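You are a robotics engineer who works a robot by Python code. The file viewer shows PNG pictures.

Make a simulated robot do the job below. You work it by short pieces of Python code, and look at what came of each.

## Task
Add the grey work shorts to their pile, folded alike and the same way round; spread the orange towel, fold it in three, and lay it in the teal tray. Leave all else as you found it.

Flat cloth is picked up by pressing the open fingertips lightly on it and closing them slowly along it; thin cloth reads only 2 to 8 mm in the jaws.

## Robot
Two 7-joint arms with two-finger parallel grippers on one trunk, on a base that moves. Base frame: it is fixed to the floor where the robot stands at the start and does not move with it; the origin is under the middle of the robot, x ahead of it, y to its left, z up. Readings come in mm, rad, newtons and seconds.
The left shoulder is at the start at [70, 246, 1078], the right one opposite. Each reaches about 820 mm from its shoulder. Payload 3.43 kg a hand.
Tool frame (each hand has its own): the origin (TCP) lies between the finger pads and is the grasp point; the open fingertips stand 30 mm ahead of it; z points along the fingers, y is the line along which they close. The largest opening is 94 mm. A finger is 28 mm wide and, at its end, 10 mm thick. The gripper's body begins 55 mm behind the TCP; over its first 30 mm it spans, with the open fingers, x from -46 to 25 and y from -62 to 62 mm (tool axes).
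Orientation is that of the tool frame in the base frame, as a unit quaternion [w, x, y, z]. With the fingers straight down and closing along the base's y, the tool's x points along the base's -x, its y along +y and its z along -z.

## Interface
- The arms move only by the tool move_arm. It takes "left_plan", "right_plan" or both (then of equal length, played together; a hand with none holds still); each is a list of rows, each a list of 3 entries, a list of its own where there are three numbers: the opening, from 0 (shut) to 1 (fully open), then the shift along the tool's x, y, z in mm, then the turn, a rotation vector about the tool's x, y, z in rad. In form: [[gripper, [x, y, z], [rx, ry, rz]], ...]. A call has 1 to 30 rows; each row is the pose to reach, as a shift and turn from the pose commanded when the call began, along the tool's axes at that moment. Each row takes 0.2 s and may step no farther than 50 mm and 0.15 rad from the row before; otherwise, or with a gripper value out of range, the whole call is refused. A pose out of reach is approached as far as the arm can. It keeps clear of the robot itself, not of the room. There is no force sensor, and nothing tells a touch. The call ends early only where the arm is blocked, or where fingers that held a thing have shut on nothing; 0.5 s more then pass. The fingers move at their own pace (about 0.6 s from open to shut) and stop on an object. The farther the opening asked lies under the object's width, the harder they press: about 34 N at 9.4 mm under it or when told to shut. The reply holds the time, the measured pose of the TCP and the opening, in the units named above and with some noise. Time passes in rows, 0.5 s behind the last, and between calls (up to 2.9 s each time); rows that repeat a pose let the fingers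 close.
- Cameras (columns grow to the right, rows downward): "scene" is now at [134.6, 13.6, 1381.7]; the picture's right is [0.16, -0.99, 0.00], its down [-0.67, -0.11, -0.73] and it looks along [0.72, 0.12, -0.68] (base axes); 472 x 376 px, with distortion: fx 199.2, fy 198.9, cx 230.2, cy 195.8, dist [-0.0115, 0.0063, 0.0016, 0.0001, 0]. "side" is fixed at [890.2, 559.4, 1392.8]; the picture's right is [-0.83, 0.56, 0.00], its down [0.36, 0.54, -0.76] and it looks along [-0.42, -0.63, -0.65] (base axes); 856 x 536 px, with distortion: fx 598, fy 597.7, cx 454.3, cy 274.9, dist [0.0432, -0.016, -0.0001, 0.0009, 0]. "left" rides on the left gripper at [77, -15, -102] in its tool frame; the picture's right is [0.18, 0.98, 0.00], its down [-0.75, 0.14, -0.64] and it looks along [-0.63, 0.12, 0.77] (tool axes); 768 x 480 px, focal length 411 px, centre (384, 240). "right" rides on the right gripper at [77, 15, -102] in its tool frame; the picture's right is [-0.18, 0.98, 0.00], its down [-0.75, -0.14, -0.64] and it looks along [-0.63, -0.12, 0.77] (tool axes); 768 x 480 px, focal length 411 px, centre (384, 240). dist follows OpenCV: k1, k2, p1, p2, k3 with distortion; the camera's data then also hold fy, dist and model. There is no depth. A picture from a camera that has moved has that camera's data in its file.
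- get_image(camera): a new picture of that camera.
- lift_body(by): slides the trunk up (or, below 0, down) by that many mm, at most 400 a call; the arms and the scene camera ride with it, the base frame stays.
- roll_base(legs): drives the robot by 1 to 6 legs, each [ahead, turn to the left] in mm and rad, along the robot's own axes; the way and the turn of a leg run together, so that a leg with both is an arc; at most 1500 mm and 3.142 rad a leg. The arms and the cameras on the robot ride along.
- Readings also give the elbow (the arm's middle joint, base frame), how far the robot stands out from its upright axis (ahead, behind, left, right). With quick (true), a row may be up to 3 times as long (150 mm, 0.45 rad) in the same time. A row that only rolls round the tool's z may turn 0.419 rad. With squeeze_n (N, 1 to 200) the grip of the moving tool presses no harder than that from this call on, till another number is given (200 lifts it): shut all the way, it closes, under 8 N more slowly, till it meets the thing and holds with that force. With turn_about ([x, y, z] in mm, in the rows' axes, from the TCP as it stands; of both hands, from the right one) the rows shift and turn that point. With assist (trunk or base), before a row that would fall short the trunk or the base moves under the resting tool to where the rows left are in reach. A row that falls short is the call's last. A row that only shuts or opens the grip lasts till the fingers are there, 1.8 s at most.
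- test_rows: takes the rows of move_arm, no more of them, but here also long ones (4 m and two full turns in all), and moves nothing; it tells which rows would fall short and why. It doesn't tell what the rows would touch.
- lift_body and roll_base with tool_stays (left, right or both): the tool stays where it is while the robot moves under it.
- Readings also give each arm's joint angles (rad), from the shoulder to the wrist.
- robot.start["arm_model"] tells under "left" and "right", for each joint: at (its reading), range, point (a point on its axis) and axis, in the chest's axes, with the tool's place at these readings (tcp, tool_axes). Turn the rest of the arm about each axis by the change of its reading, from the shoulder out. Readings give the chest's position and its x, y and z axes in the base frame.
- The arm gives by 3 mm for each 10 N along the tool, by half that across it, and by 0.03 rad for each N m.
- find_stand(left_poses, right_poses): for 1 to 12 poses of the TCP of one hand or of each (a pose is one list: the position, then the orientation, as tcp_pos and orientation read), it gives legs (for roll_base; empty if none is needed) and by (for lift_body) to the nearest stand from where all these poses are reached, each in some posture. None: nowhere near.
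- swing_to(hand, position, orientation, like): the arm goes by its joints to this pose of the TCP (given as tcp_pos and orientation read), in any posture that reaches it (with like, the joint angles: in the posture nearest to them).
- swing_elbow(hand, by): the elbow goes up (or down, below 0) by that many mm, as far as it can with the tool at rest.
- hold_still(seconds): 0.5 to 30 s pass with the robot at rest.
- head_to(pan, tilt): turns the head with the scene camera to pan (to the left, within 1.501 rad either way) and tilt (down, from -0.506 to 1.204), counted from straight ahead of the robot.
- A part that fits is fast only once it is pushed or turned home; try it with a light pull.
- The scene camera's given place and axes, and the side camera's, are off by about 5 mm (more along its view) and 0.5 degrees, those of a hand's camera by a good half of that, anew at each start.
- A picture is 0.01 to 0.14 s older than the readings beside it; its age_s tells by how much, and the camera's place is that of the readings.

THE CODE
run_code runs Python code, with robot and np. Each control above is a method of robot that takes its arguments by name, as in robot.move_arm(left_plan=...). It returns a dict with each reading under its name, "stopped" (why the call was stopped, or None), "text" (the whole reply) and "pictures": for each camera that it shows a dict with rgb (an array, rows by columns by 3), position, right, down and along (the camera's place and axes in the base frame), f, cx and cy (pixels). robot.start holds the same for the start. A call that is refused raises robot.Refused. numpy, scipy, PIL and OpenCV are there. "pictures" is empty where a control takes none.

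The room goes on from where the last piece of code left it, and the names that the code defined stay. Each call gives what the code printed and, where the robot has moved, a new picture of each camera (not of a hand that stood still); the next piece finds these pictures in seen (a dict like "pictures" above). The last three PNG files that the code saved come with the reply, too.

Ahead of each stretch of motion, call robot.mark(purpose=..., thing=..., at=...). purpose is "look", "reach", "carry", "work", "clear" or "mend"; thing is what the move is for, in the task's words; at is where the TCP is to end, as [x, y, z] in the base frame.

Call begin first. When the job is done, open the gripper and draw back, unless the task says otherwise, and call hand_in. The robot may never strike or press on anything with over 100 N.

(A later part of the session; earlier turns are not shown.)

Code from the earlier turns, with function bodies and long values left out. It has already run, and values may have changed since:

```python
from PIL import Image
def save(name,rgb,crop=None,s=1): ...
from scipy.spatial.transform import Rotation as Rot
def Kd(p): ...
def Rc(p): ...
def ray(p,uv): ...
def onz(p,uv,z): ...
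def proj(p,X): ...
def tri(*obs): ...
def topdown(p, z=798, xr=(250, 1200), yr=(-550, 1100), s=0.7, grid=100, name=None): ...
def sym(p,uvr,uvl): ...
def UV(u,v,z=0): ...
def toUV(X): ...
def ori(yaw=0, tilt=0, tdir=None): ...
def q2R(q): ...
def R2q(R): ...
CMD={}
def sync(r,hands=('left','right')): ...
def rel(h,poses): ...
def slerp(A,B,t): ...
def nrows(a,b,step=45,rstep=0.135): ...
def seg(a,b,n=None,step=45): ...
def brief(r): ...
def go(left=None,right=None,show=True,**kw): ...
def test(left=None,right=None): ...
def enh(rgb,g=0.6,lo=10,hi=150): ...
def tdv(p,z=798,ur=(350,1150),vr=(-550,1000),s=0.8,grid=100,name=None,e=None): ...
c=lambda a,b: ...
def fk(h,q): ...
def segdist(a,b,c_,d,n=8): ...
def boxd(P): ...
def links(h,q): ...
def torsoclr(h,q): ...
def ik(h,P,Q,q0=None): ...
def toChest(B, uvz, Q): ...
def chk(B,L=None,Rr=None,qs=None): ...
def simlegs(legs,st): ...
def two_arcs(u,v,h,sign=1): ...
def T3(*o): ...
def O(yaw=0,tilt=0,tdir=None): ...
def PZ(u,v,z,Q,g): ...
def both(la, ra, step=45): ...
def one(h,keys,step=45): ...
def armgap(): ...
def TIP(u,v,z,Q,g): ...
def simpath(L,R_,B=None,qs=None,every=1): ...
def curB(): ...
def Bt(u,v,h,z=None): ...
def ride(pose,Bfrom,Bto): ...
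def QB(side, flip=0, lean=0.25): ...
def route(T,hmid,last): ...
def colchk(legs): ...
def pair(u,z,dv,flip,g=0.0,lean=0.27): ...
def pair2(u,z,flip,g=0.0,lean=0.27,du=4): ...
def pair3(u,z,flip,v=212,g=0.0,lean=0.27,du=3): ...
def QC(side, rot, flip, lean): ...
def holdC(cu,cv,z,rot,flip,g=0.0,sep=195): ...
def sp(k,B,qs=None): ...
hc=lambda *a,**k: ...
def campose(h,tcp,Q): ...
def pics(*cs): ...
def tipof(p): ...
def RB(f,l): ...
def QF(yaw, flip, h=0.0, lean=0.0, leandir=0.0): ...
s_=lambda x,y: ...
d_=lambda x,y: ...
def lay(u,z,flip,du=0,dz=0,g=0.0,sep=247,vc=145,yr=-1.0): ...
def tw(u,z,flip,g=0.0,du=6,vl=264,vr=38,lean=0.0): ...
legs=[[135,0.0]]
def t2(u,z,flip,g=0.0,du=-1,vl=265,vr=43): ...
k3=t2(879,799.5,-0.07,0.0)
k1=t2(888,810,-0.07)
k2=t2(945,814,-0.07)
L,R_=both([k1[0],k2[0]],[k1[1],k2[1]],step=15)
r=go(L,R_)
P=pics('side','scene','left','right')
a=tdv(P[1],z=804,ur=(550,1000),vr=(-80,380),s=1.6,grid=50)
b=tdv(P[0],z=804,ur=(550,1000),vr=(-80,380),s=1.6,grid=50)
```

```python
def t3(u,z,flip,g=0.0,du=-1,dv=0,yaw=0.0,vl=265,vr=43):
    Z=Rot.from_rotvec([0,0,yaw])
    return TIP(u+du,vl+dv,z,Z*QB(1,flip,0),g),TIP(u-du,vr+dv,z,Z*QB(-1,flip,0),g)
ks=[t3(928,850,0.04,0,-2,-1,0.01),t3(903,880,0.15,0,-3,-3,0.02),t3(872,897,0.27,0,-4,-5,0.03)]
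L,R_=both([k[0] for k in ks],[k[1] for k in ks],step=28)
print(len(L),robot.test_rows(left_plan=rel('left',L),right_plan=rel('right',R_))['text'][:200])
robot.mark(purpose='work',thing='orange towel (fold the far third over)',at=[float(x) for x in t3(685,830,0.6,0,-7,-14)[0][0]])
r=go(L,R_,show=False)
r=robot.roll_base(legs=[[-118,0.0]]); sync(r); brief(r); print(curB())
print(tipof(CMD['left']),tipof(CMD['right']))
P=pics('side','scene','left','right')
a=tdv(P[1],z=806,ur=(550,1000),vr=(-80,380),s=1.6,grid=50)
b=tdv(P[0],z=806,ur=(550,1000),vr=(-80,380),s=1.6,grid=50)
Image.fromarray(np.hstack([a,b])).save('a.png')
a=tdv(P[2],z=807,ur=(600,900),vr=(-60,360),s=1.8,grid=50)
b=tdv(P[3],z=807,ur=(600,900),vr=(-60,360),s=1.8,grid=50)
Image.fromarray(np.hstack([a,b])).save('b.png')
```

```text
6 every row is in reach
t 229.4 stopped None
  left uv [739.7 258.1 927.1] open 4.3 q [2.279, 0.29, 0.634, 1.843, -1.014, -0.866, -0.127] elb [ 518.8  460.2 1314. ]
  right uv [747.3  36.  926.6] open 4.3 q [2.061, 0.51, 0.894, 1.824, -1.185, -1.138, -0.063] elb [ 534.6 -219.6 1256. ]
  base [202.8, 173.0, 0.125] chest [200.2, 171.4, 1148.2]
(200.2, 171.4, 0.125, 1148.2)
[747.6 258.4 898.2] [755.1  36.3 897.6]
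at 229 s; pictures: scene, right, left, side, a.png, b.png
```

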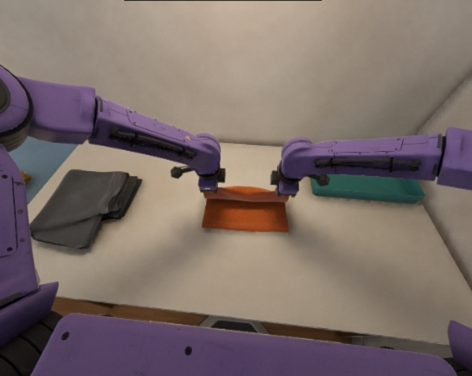

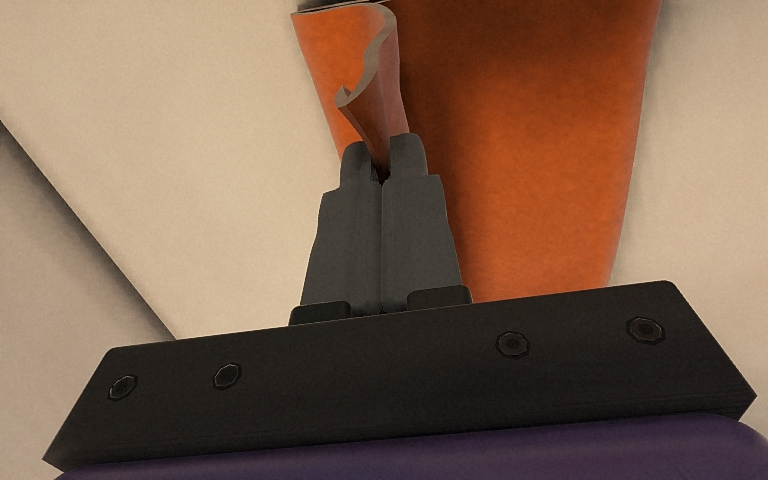

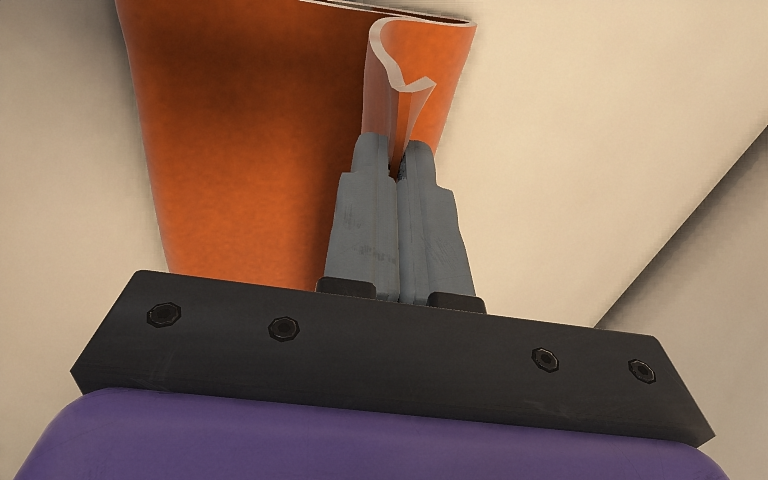

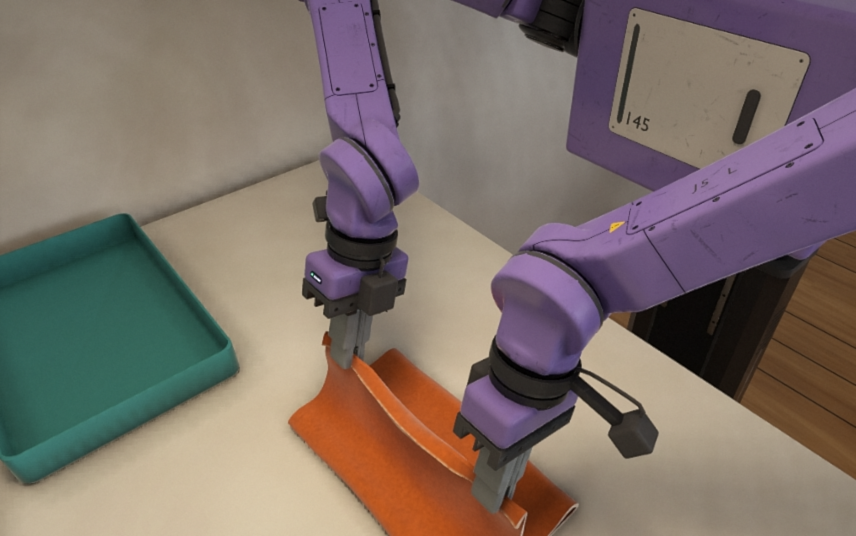

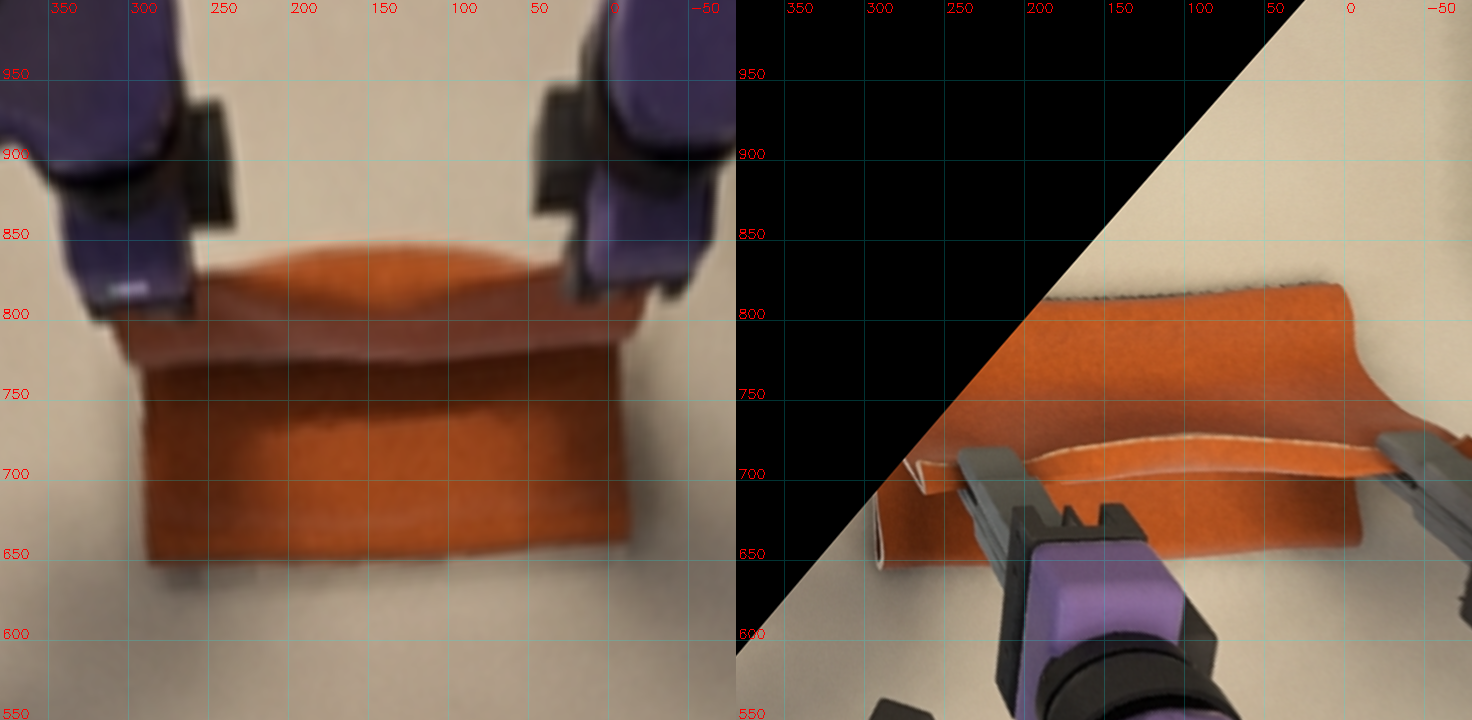

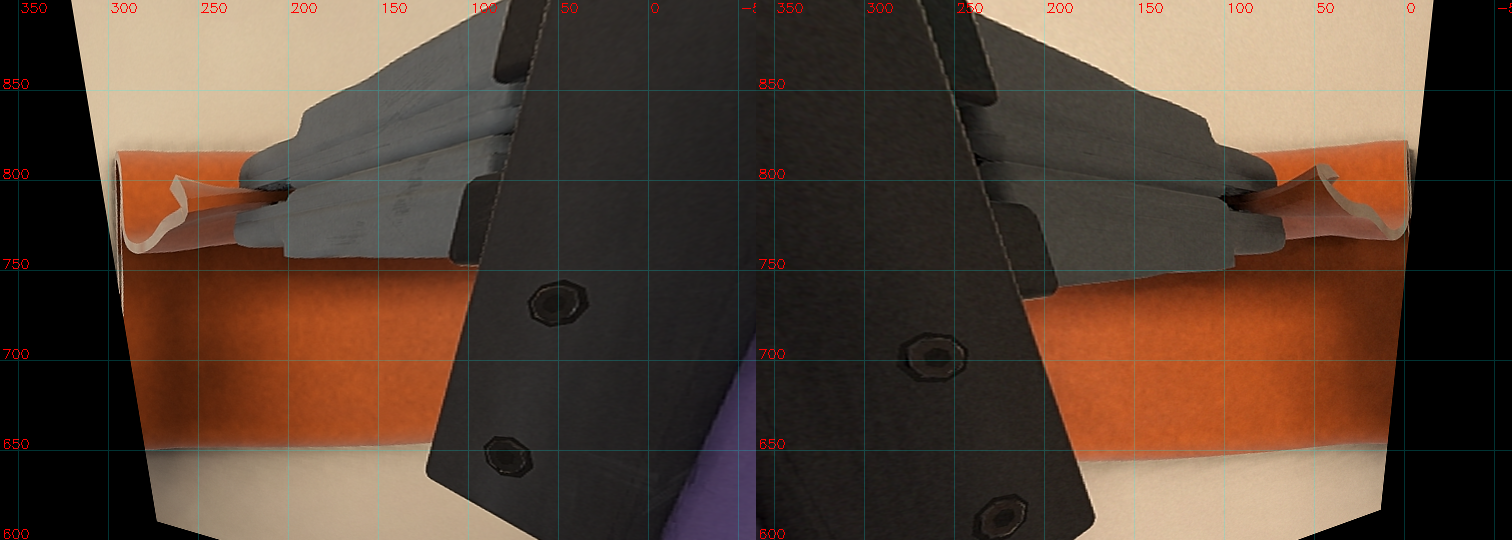

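```python
ks=[t3(722,876,0.42,0,-5,-10,0.045),t3(701,848,0.55,0,-6,-12.5,0.06),t3(692,829,0.62,0,-6,-13.5,0.06)]
L,R_=both([k[0] for k in ks],[k[1] for k in ks],step=22)
print(len(L),robot.test_rows(left_plan=rel('left',L),right_plan=rel('right',R_))['text'][:200])
r=go(L,R_)
print(tipof(CMD['left']),tipof(CMD['right']))
P=pics('side','scene','left','right')
a=tdv(P[1],z=808,ur=(550,900),vr=(-80,380),s=1.6,grid=50)
b=tdv(P[0],z=808,ur=(550,900),vr=(-80,380),s=1.6,grid=50)
Image.fromarray(np.hstack([a,b])).save('a.png')
save('b.png',P[0]['rgb'],(260,300,620,536),4)
```

```text
6 every row is in reach
t 232.1 stopped None
  left uv [670.3 251.2 852.5] open 4.3 q [2.244, 0.03, 0.504, 2.192, -2.065, -0.878, 1.157] elb [ 531.4  389.2 1309. ]
  right uv [681.5  28.5 852.3] open 4.3 q [1.965, 0.538, 0.717, 2.208, -2.124, -1.141, 0.728] elb [ 539.4 -229.2 1228. ]
  base [202.8, 172.9, 0.125] chest [201.4, 171.5, 1148.6]
[686.  251.5 829. ] [698.   29.5 829. ]
at 232 s; pictures: scene, right, left, side, a.png, b.png
```

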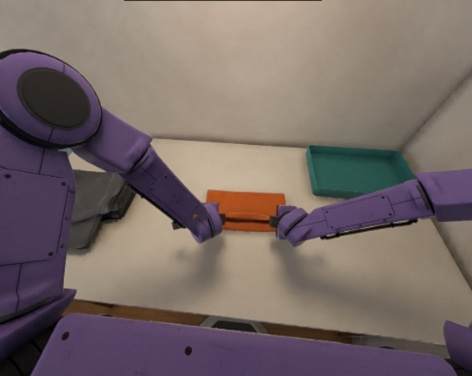

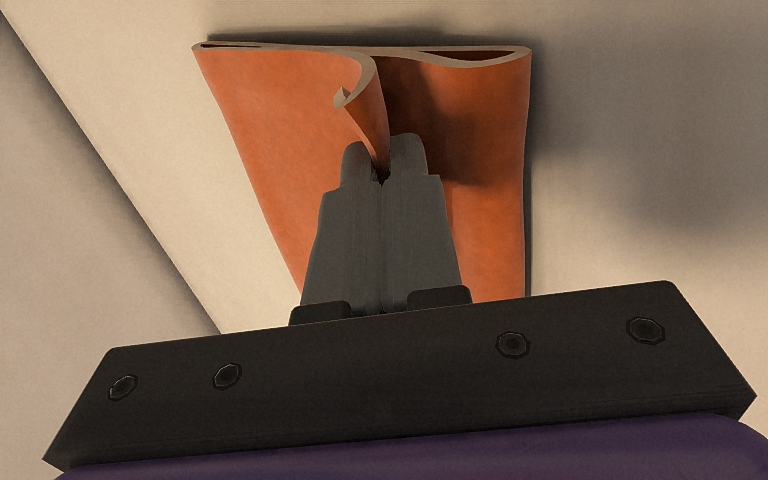

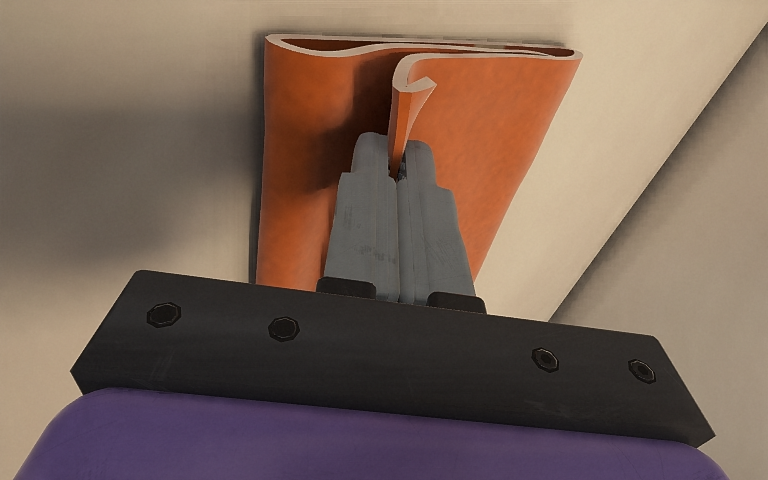

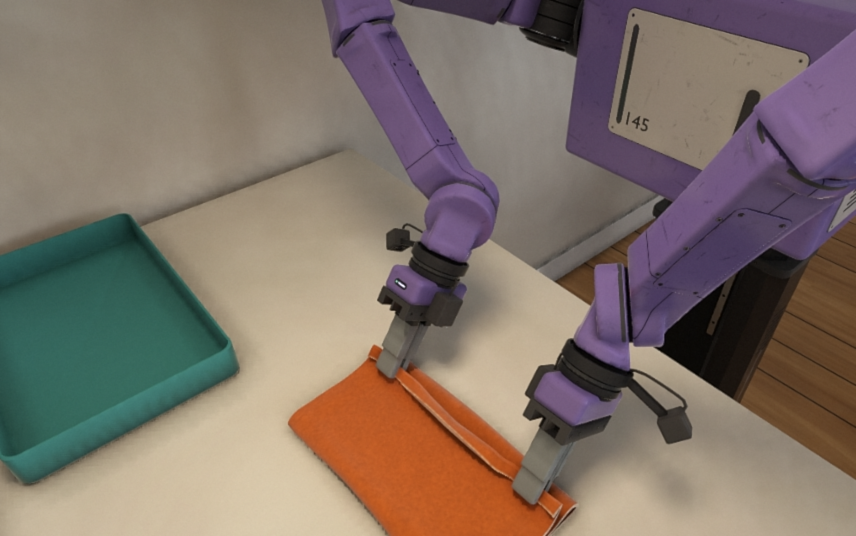

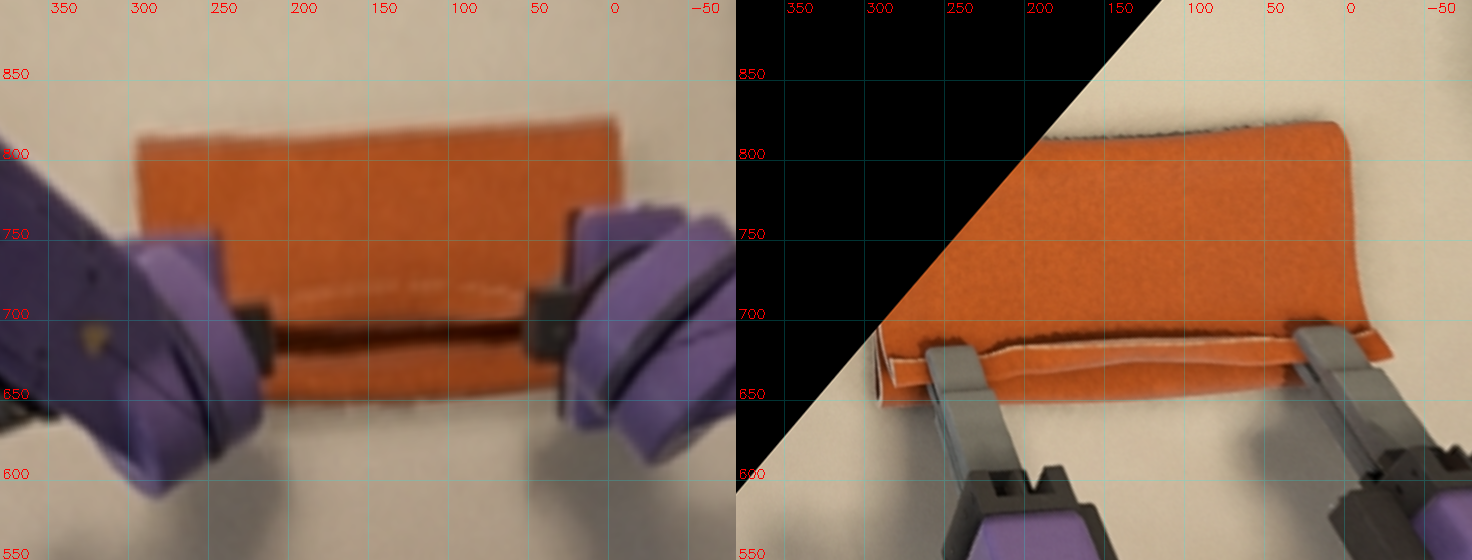

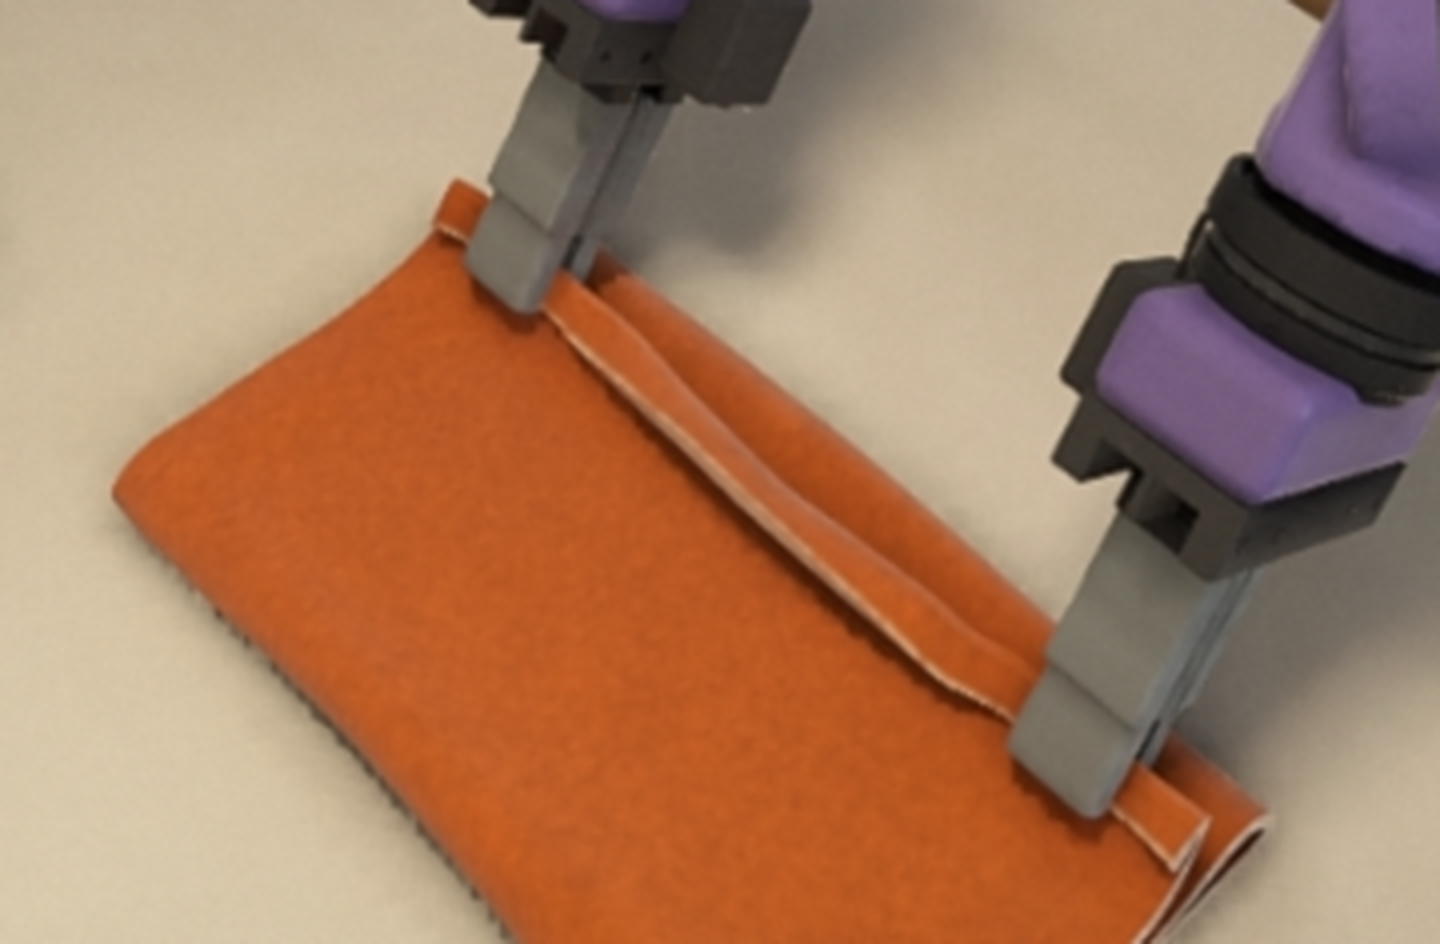

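```python
print('L edge',T3((P[0],(554,516)),(P[2],(434,81))))
print('L apex',T3((P[0],(561.3,505)),(P[2],(403,90))))
print('L nearfold',T3((P[0],(577,505)),(P[2],(266,39))))
print('R apex',T3((P[0],(374.5,345)),(P[3],(338,104))))
print('R edge',T3((P[0],(368.5,356)),(P[3],(341,90))))
print('R farfold',T3((P[0],(288.5,423.5)),(P[3],(192,46))))
print('L farfold',toUV(onz(P[2],(582,53),806)), 'L near',toUV(onz(P[2],(265,39),806)),'R near',toUV(onz(P[3],(532,50),806)),'R far',toUV(onz(P[3],(192,46),806)))
save('a.png',P[2]['rgb'],(240,10,600,200),4)
save('b.png',P[3]['rgb'],(180,10,540,200),4)
```

```text
L edge (array([688.2, 291.2, 838. ]), [1.2, 1.2])
L apex (array([675.3, 289.1, 839.9]), [1.0, 1.0])
L nearfold (array([648. , 291. , 809.5]), [0.9, 0.9])
R apex (array([695. ,  -2.5, 843. ]), [2.8, 2.8])
R edge (array([705.1,  -1.1, 831. ]), [1.9, 1.9])
R farfold (array([823.9,   1.7, 805.5]), [3.4, 3.4])
L farfold [823.1 294.  806. ] L near [649.4 289.1 806. ] R near [654.5  -9.6 806. ] R far [ 8.274e+02 -4.000e-01  8.060e+02]
at 232 s; pictures: a.png, b.png
```

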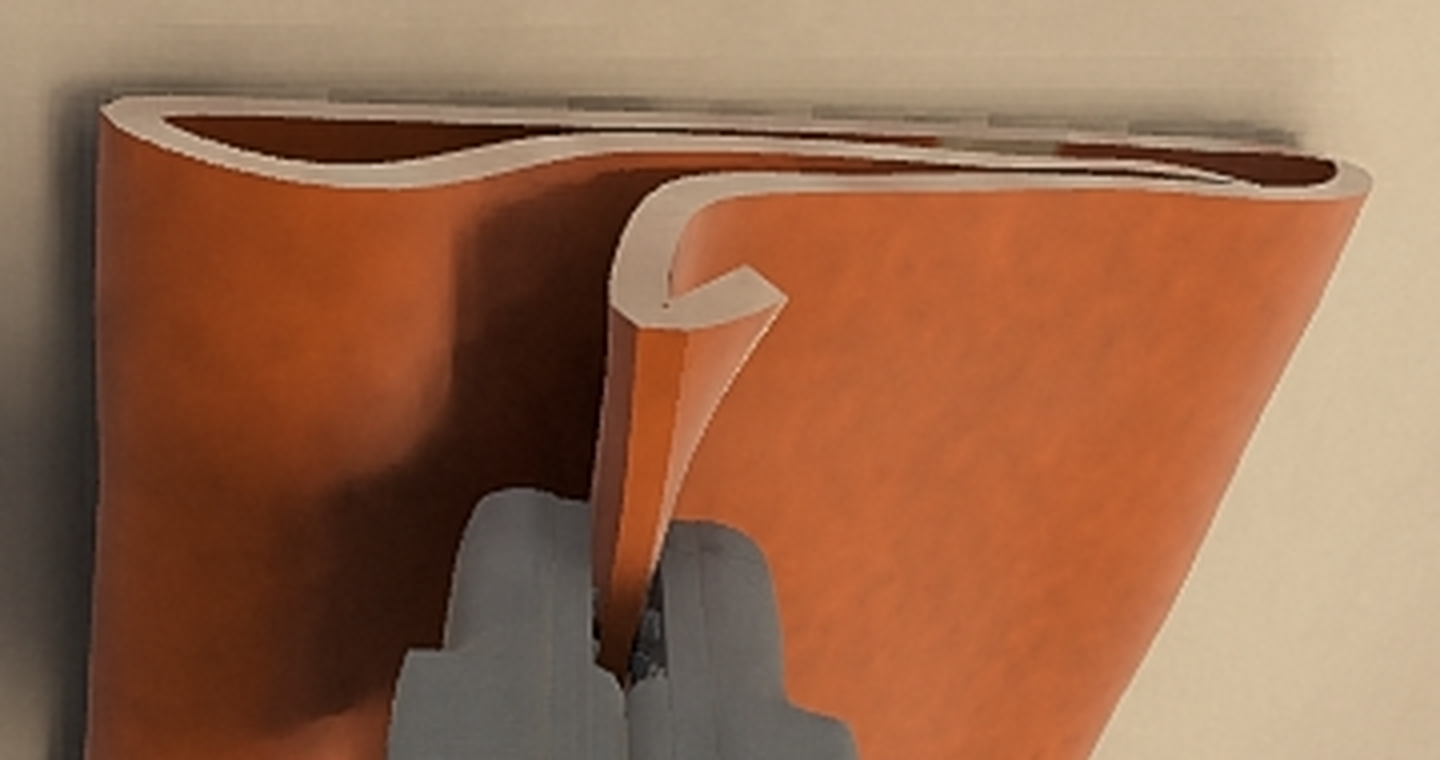

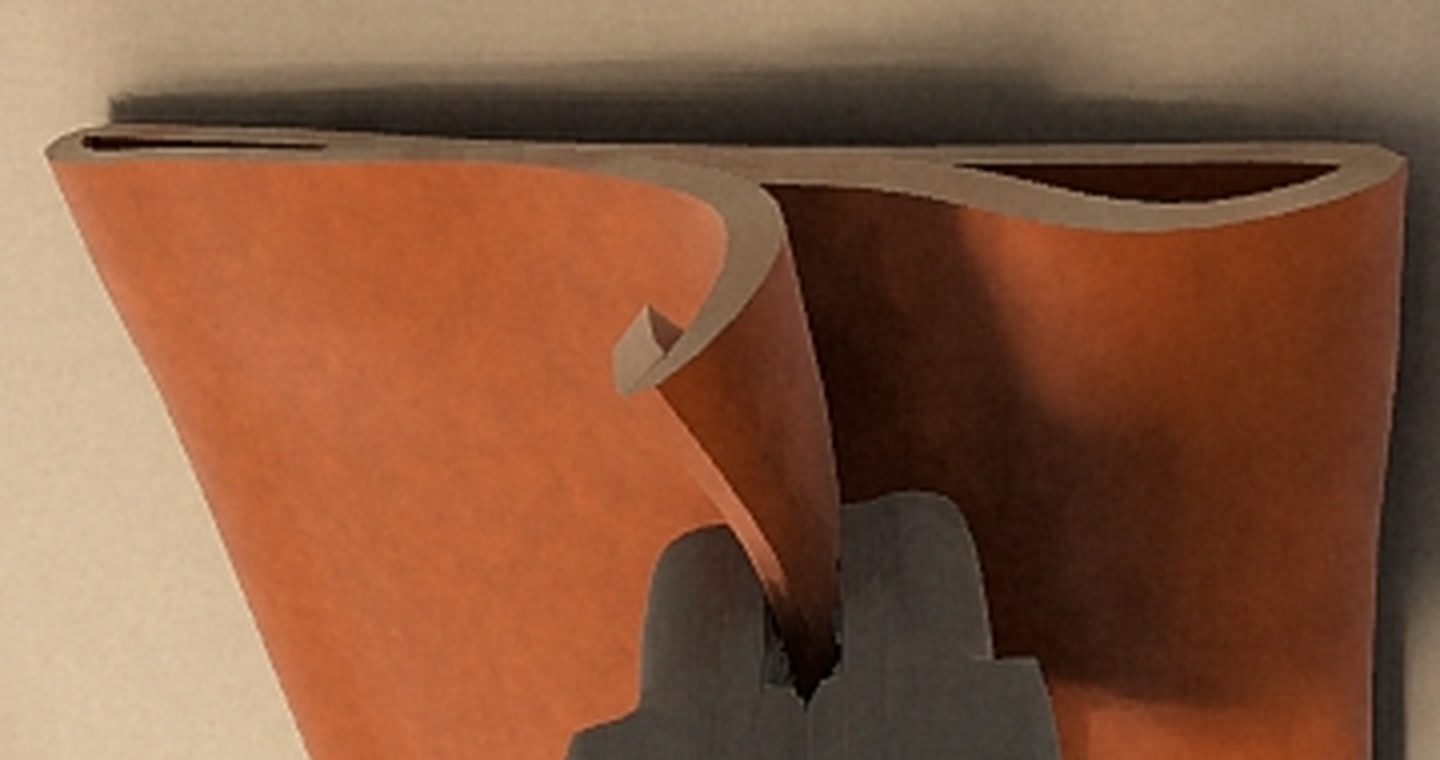

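```python
a1=t3(690,832,0.62,0.2,-6,-13.5,0.06); a2=t3(686,835,0.62,0.3,-6,-13.5,0.06)
L=[a1[0],a2[0],a2[0]];R_=[a1[1],a2[1],a2[1]]
prev=a2
for k,n in ((t3(668,840,0.6,0.3,-6,-13.5,0.06),2),(t3(645,853,0.5,0.35,-5,-13.5,0.05),2),(t3(645,878,0.2,0.62,-4,-13.5,0.03),3)):
    L+=seg(prev[0],k[0],n);R_+=seg(prev[1],k[1],n);prev=k
print(len(L),robot.test_rows(left_plan=rel('left',L),right_plan=rel('right',R_))['text'][:200])
robot.mark(purpose='clear',thing='orange towel',at=[float(x) for x in prev[0][0]])
r=go(L,R_)
P=pics('side','scene','left','right')
a=tdv(P[2],z=810,ur=(580,880),vr=(-60,360),s=1.8,grid=50)
b=tdv(P[3],z=810,ur=(580,880),vr=(-60,360),s=1.8,grid=50)
Image.fromarray(np.hstack([a,b])).save('a.png')
save('b.png',P[0]['rgb'],(260,300,620,536),4)
```

```text
10 every row is in reach
t 234.7 stopped None
  left uv [636.9 252.3 906.2] open 58.3 q [2.433, 0.213, 0.569, 2.171, -1.096, -0.693, 0.08] elb [ 494.2  440.  1350. ]
  right uv [644.6  29.4 907.1] open 58.3 q [2.166, 0.583, 0.806, 2.178, -1.29, -1.103, 0.176] elb [ 513.9 -240.3 1274. ]
  base [202.8, 173.0, 0.125] chest [201.5, 171.5, 1148.2]
at 235 s; pictures: scene, right, left, side, a.png, b.png
```

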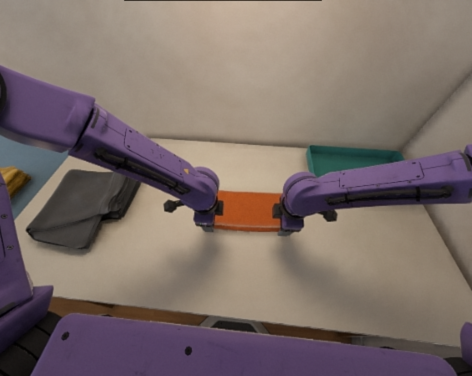

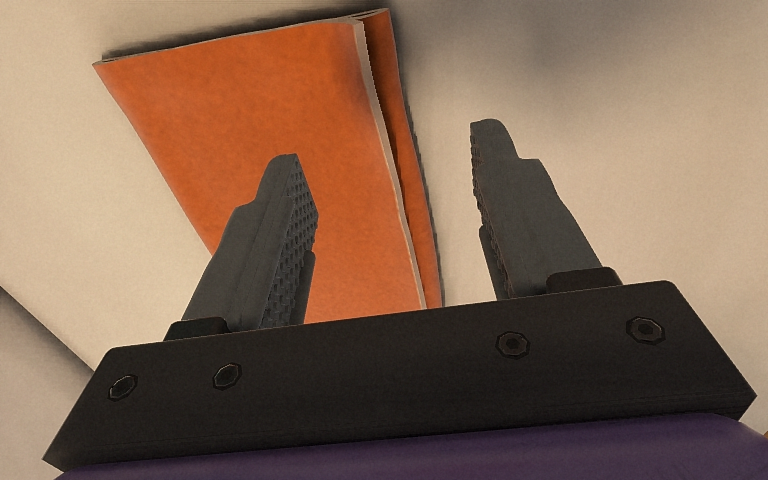

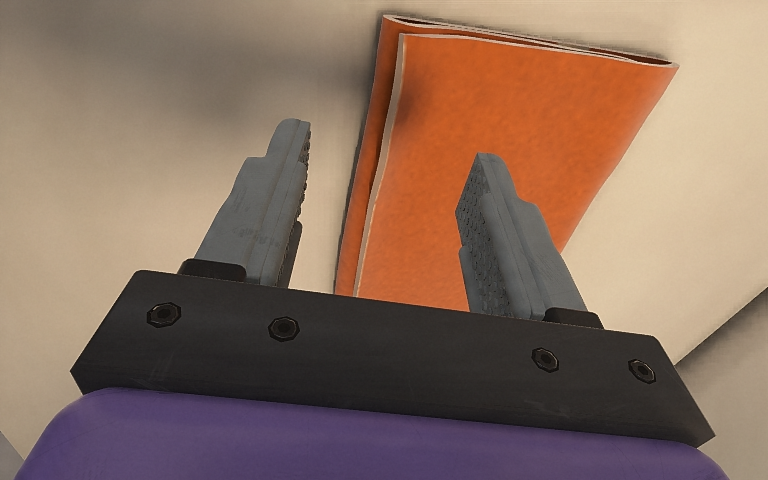

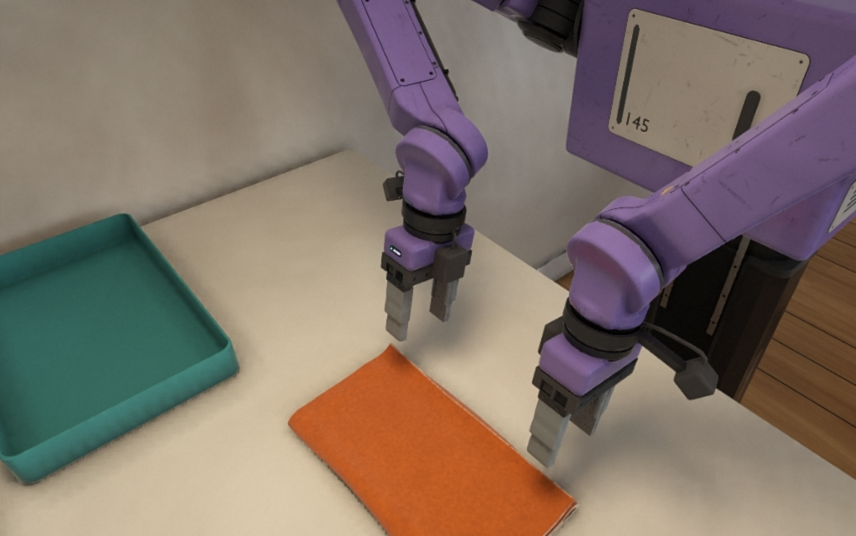

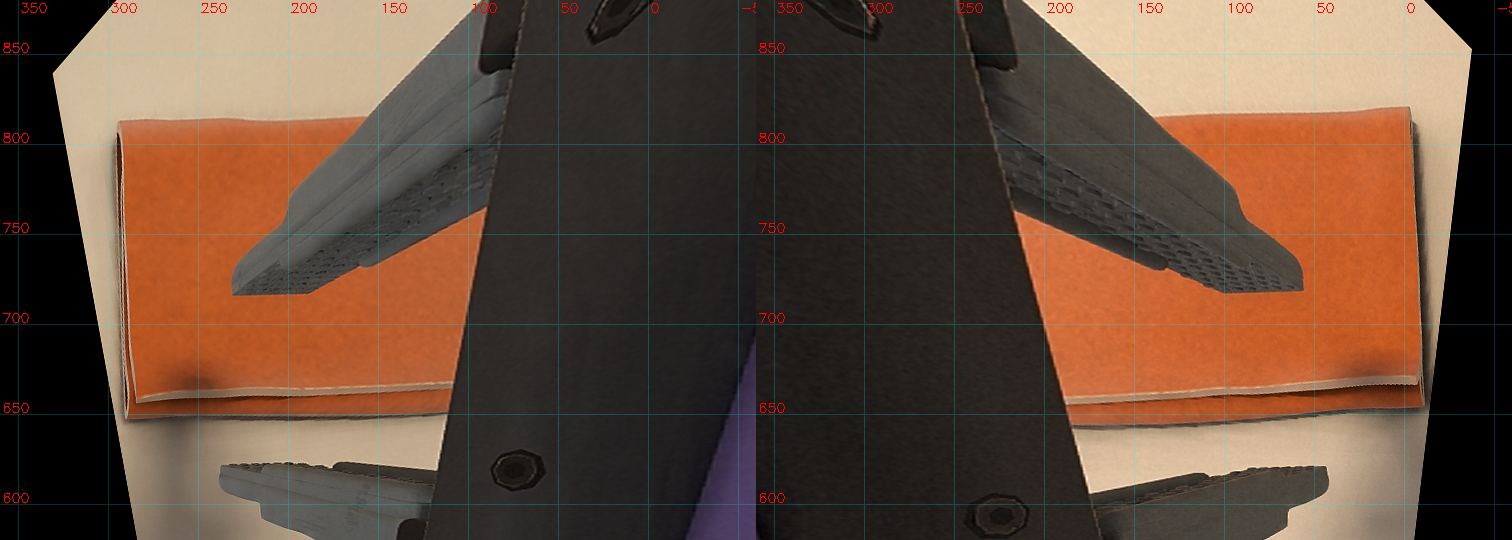

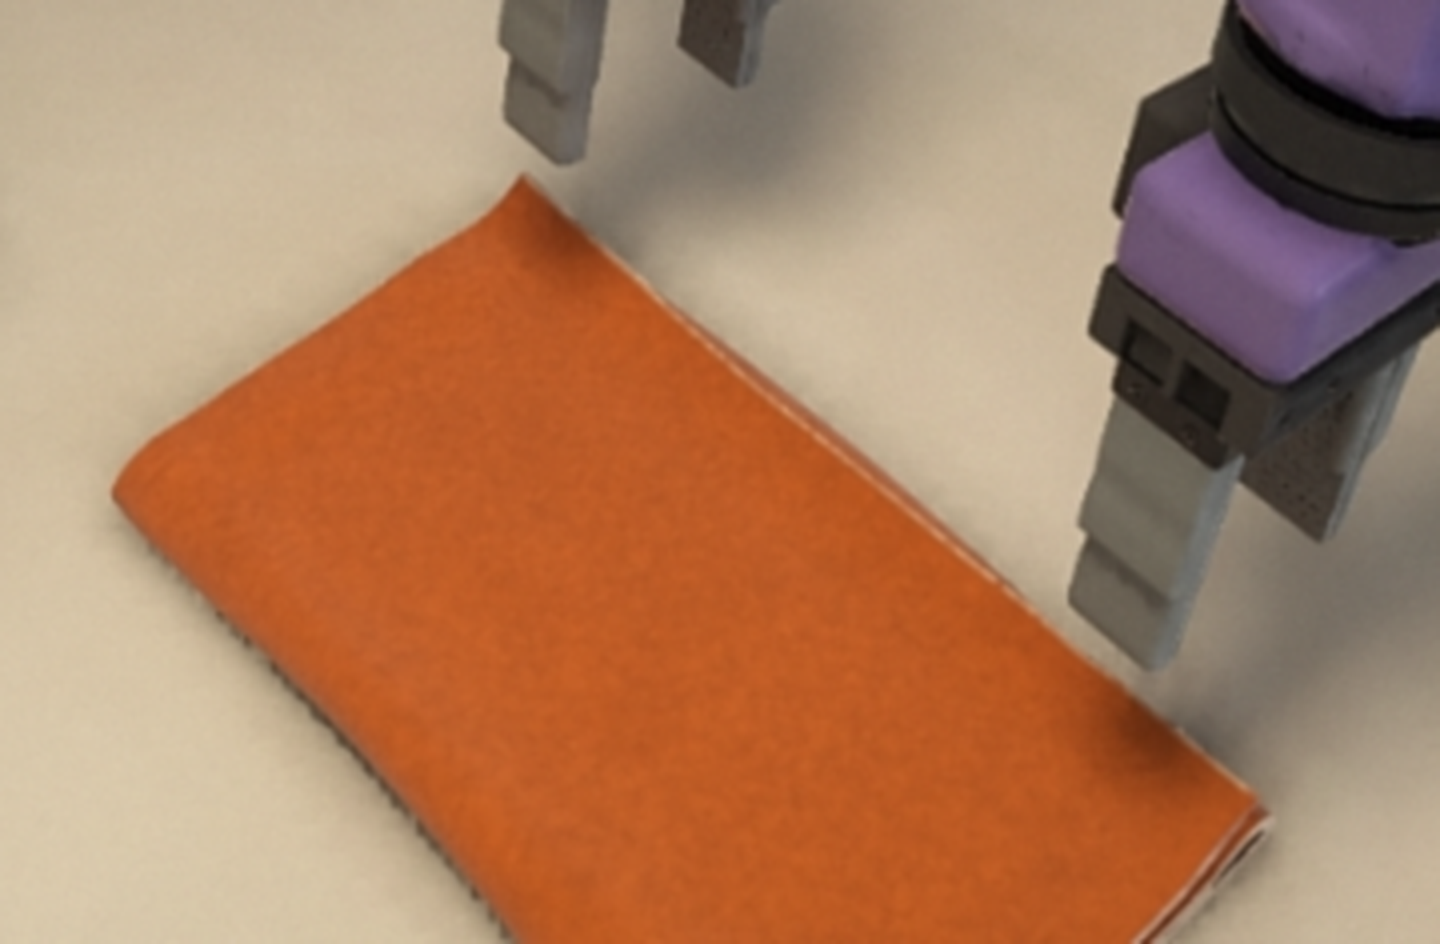

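```python
SEP=185
def t4(u,v,z,flip,g=0.0,yaw=0.0,sep=None):
    sep=sep or SEP
    Z=Rot.from_rotvec([0,0,yaw]);d=np.array([-np.sin(yaw),np.cos(yaw)])*sep/2
    return TIP(u+d[0],v+d[1],z,Z*QB(1,flip,0),g),TIP(u-d[0],v-d[1],z,Z*QB(-1,flip,0),g)
print('pick');q0=sp(t4(673,142.5,803.5,0.1,0,0.025),None)
print('lift');q1=sp(t4(780,142.5,1005,0.45,0,0.0),None,q0)
for B in (Bt(355,45,-0.38),Bt(354,17,-0.35),Bt(355,30,-0.36)):
    print(np.round(B,2))
    q=q1
    for k in (t4(1000,-295,1005,0.6),t4(1005,-295,925,0.6),t4(955,-295,850,0.35),t4(908,-295,808,0.1),t4(885,-295,808,0.1),t4(885,-295,900,0.2)):
        q=sp(k,B,q)
a=tdv(P[0],z=852,ur=(780,1120),vr=(-540,-60),s=1.6,grid=50)
b=tdv(P[0],z=803,ur=(780,1120),vr=(-540,-60),s=1.6,grid=50)
Image.fromarray(np.hstack([a,b])).save('a.png')
```

```text
pick
0 l [ 448.   87. -315.] e0 clr103 cam303 q[ 2.1  0.1  0.6  1.9 -1.1 -0.7 -0. ] | r [ 451.  -98. -315.] e0 clr129 cam310 q[ 1.9  0.4  0.8  1.9 -1.3 -1.   0.1] gap 185
lift
0 l [ 547.   86. -116.] e0 clr117 cam368 q[ 2.4  0.4  0.8  1.8 -1.  -1.  -0.1] | r [ 546.  -99. -116.] e0 clr130 cam367 q[ 2.3  0.5  1.   1.9 -1.2 -1.2  0. ] gap 185
[ 3.4706e+02  8.7170e+01 -2.6000e-01  1.1482e+03]
0 l [ 675.    3. -118.] e0 clr75 cam461 q[ 2.  -0.2  0.8  1.  -0.9 -1.3  0.2] | r [ 744. -169. -118.] e0 clr128 cam596 q[ 1.8  0.4  1.2  1.  -1.  -1.  -1.1] gap 185
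0 l [ 680.    5. -198.] e0 clr75 cam465 q[ 1.9 -0.2  0.7  0.9 -1.  -1.2  0.2] | r [ 748. -167. -198.] e0 clr126 cam600 q[ 1.7  0.4  1.2  1.  -1.1 -0.9 -1.2] gap 185
0 l [ 639.  -11. -270.] e0 clr78 cam444 q[ 1.8 -0.2  0.8  0.9 -0.9 -1.2  0.1] | r [ 708. -183. -270.] e0 clr124 cam581 q[ 1.6  0.4  1.1  0.9 -1.  -1.1 -1.2] gap 185
0 l [ 603.  -26. -310.] e0 clr78 cam432 q[ 1.6 -0.2  0.9  0.8 -0.8 -1.3  0. ] | r [ 671. -198. -310.] e0 clr119 cam569 q[ 1.6  0.3  1.1  0.8 -0.9 -1.3 -1.1] gap 185
0 l [ 581.  -34. -310.] e0 clr80 cam410 q[ 1.7 -0.1  0.9  0.9 -0.8 -1.3  0.1] | r [ 650. -206. -310.] e0 clr128 cam550 q[ 1.6  0.4  1.1  1.  -0.9 -1.3 -1.1] gap 185
0 l [ 578.  -35. -219.] e0 clr82 cam396 q[ 1.9 -0.1  0.9  1.1 -0.8 -1.3  0.2] | r [ 647. -207. -219.] e0 clr138 cam539 q[ 1.8  0.6  1.1  1.2 -0.9 -1.3 -1. ] gap 185
[ 3.4942e+02  5.9260e+01 -2.3000e-01  1.1482e+03]
0 l [ 666.   10. -118.] e0 clr77 cam453 q[ 2.1 -0.1  0.8  1.1 -0.9 -1.2  0.2] | r [ 730. -164. -118.] e0 clr131 cam578 q[ 1.9  0.5  1.2  1.1 -1.1 -1.  -1. ] gap 185
0 l [ 671.   11. -198.] e0 clr76 cam458 q[ 2.  -0.2  0.7  1.  -1.  -1.1  0.2] | r [ 734. -163. -198.] e0 clr129 cam582 q[ 1.7  0.4  1.1  1.1 -1.2 -0.9 -1. ] gap 185
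0 l [ 630.   -4. -270.] e0 clr80 cam437 q[ 1.8 -0.1  0.8  1.  -0.9 -1.1  0.1] | r [ 694. -177. -270.] e0 clr128 cam563 q[ 1.7  0.4  1.1  1.  -1.1 -1.1 -1.1] gap 185
0 l [ 593.  -17. -310.] e0 clr82 cam424 q[ 1.7 -0.1  0.9  0.9 -0.7 -1.3  0. ] | r [ 656. -191. -310.] e0 clr123 cam551 q[ 1.6  0.4  1.1  0.9 -0.9 -1.3 -1. ] gap 185
0 l [ 571.  -25. -310.] e0 clr83 cam402 q[ 1.7 -0.1  0.8  1.  -0.8 -1.2  0.1] | r [ 635. -199. -310.] e0 clr131 cam532 q[ 1.6  0.5  1.1  1.1 -1.  -1.3 -1. ] gap 185
0 l [ 568.  -26. -219.] e0 clr84 cam388 q[ 2.  -0.1  0.9  1.2 -0.7 -1.3  0.2] | r [ 632. -200. -219.] e0 clr140 cam520 q[ 1.8  0.6  1.1  1.3 -1.  -1.3 -0.9] gap 185
[ 3.4886e+02  7.2280e+01 -2.4000e-01  1.1482e+03]
0 l [ 670.    4. -118.] e0 clr75 cam456 q[ 2.1 -0.1  0.8  1.  -0.9 -1.3  0.2] | r [ 735. -169. -118.] e0 clr130 cam585 q[ 1.8  0.5  1.2  1.1 -1.1 -1.  -1.1] gap 185
0 l [ 674.    5. -198.] e0 clr75 cam461 q[ 1.9 -0.2  0.7  1.  -1.  -1.1  0.2] | r [ 740. -168. -198.] e0 clr129 cam590 q[ 1.7  0.4  1.1  1.  -1.2 -0.9 -1.1] gap 185
0 l [ 634.  -10. -270.] e0 clr78 cam440 q[ 1.8 -0.2  0.8  0.9 -0.9 -1.2  0.1] | r [ 699. -183. -270.] e0 clr127 cam570 q[ 1.6  0.4  1.1  1.  -1.1 -1.1 -1.1] gap 185
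0 l [ 597.  -24. -310.] e0 clr80 cam427 q[ 1.7 -0.1  0.9  0.9 -0.7 -1.3  0. ] | r [ 662. -197. -310.] e0 clr123 cam559 q[ 1.6  0.4  1.1  0.9 -0.9 -1.3 -1.1] gap 185
0 l [ 575.  -32. -310.] e0 clr81 cam406 q[ 1.7 -0.1  0.9  1.  -0.8 -1.2  0.1] | r [ 640. -205. -310.] e0 clr130 cam539 q[ 1.6  0.5  1.1  1.1 -1.  -1.3 -1. ] gap 185
0 l [ 572.  -33. -219.] e0 clr82 cam392 q[ 2.  -0.1  0.9  1.2 -0.7 -1.3  0.2] | r [ 638. -206. -219.] e0 clr140 cam527 q[ 1.8  0.6  1.1  1.3 -1.  -1.3 -0.9] gap 185
at 235 s; pictures: a.png
```

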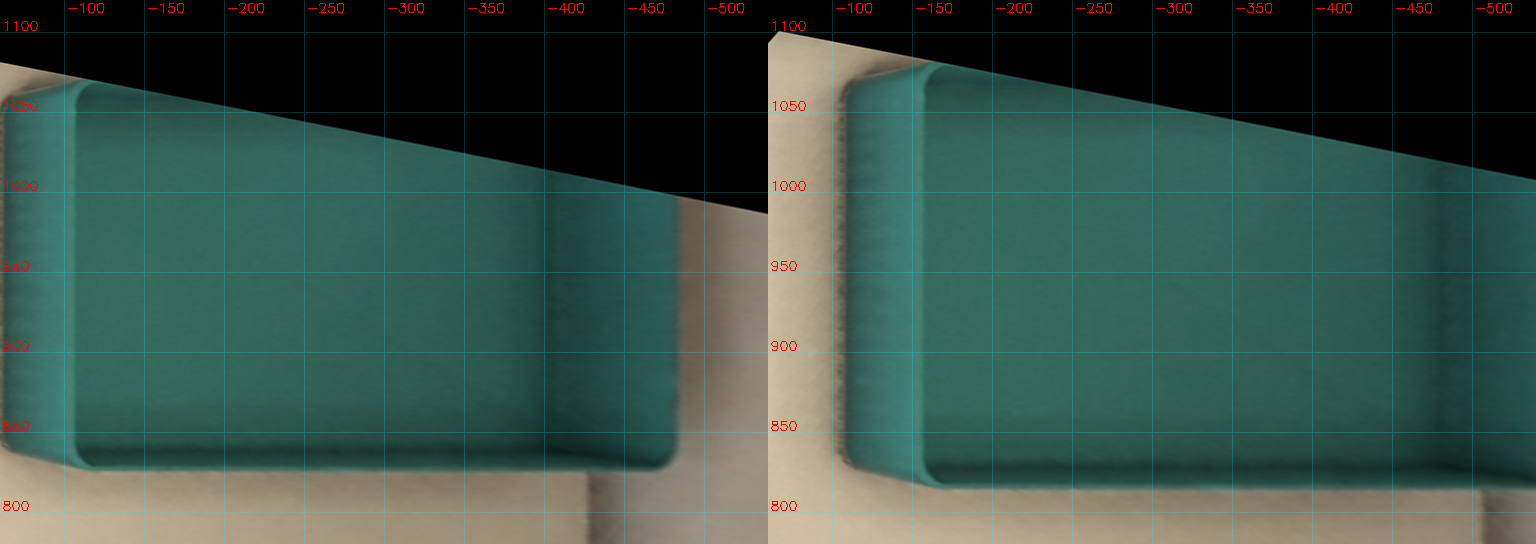

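```python
k1=t4(672,142.5,835,0.1,0.6,0.025); k2=t4(672,142.5,803.5,0.1,0.6,0.025)
L,R_=both([k1[0]],[k1[1]],step=30)
L+=seg(k1[0],k2[0],3);R_+=seg(k1[1],k2[1],3)
print(len(L),robot.test_rows(left_plan=rel('left',L),right_plan=rel('right',R_))['text'][:200])
robot.mark(purpose='reach',thing='folded orange towel',at=[float(x) for x in k2[0][0]])
r=go(L,R_)
print(toUV(k2[0][0]),toUV(k2[1][0]))
```

```text
5 every row is in reach
t 236.3 stopped None
  left uv [667.8 234.8 835.2] open 55.4 q [2.152, 0.124, 0.559, 1.904, -1.049, -0.684, -0.042] elb [ 544.6  414.8 1287. ]
  right uv [672.2  50.4 835.6] open 55.4 q [1.93, 0.433, 0.812, 1.909, -1.267, -1.03, 0.058] elb [ 554.1 -199.8 1226. ]
  base [202.8, 172.9, 0.125] chest [200.1, 171.3, 1149.3]
[666.7 234.9 833.4] [671.3  50.  833.4]
at 236 s; pictures: scene, right, left, side
```

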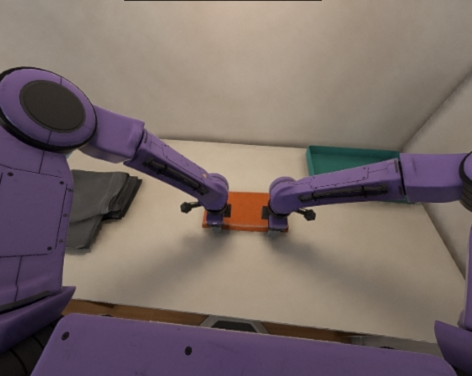

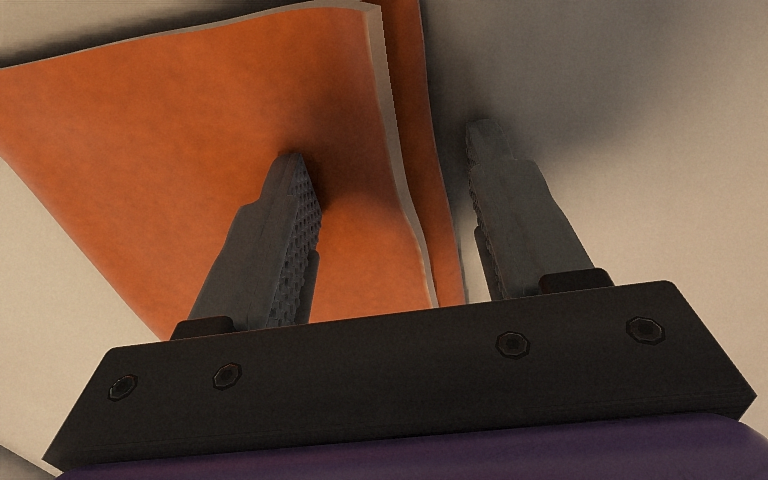

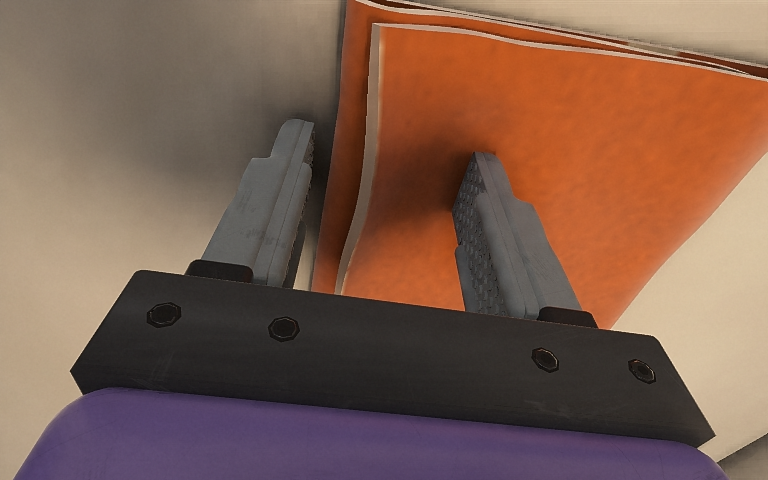

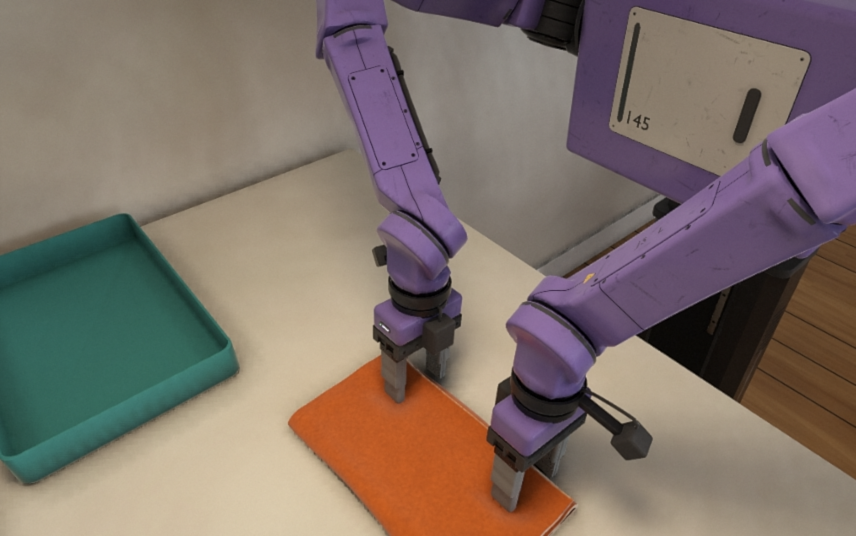

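```python
k3=t4(691,142.5,803.5,0.1,0.18,0.025); k4=t4(693,142.5,804,0.1,0.0,0.025)
L=seg(k2[0],k3[0],7)+seg(k3[0],k4[0],2)+[k4[0]];R_=seg(k2[1],k3[1],7)+seg(k3[1],k4[1],2)+[k4[1]]
r=go(L,R_)
P=pics('side','scene','left','right')
save('b.png',P[0]['rgb'],(260,300,620,536),4)
```

```text
t 238.8 stopped None
  left uv [686.5 234.6 837.8] open 8.3 q [2.117, 0.147, 0.581, 1.824, -0.981, -0.744, -0.122] elb [ 548.3  420.4 1277. ]
  right uv [690.7  52.1 840.3] open 7.9 q [1.909, 0.426, 0.84, 1.834, -1.208, -1.065, -0.005] elb [ 556.3 -198.  1220. ]
  base [202.8, 173.0, 0.125] chest [198.0, 171.3, 1147.6]
at 239 s; pictures: scene, right, left, side, b.png
```

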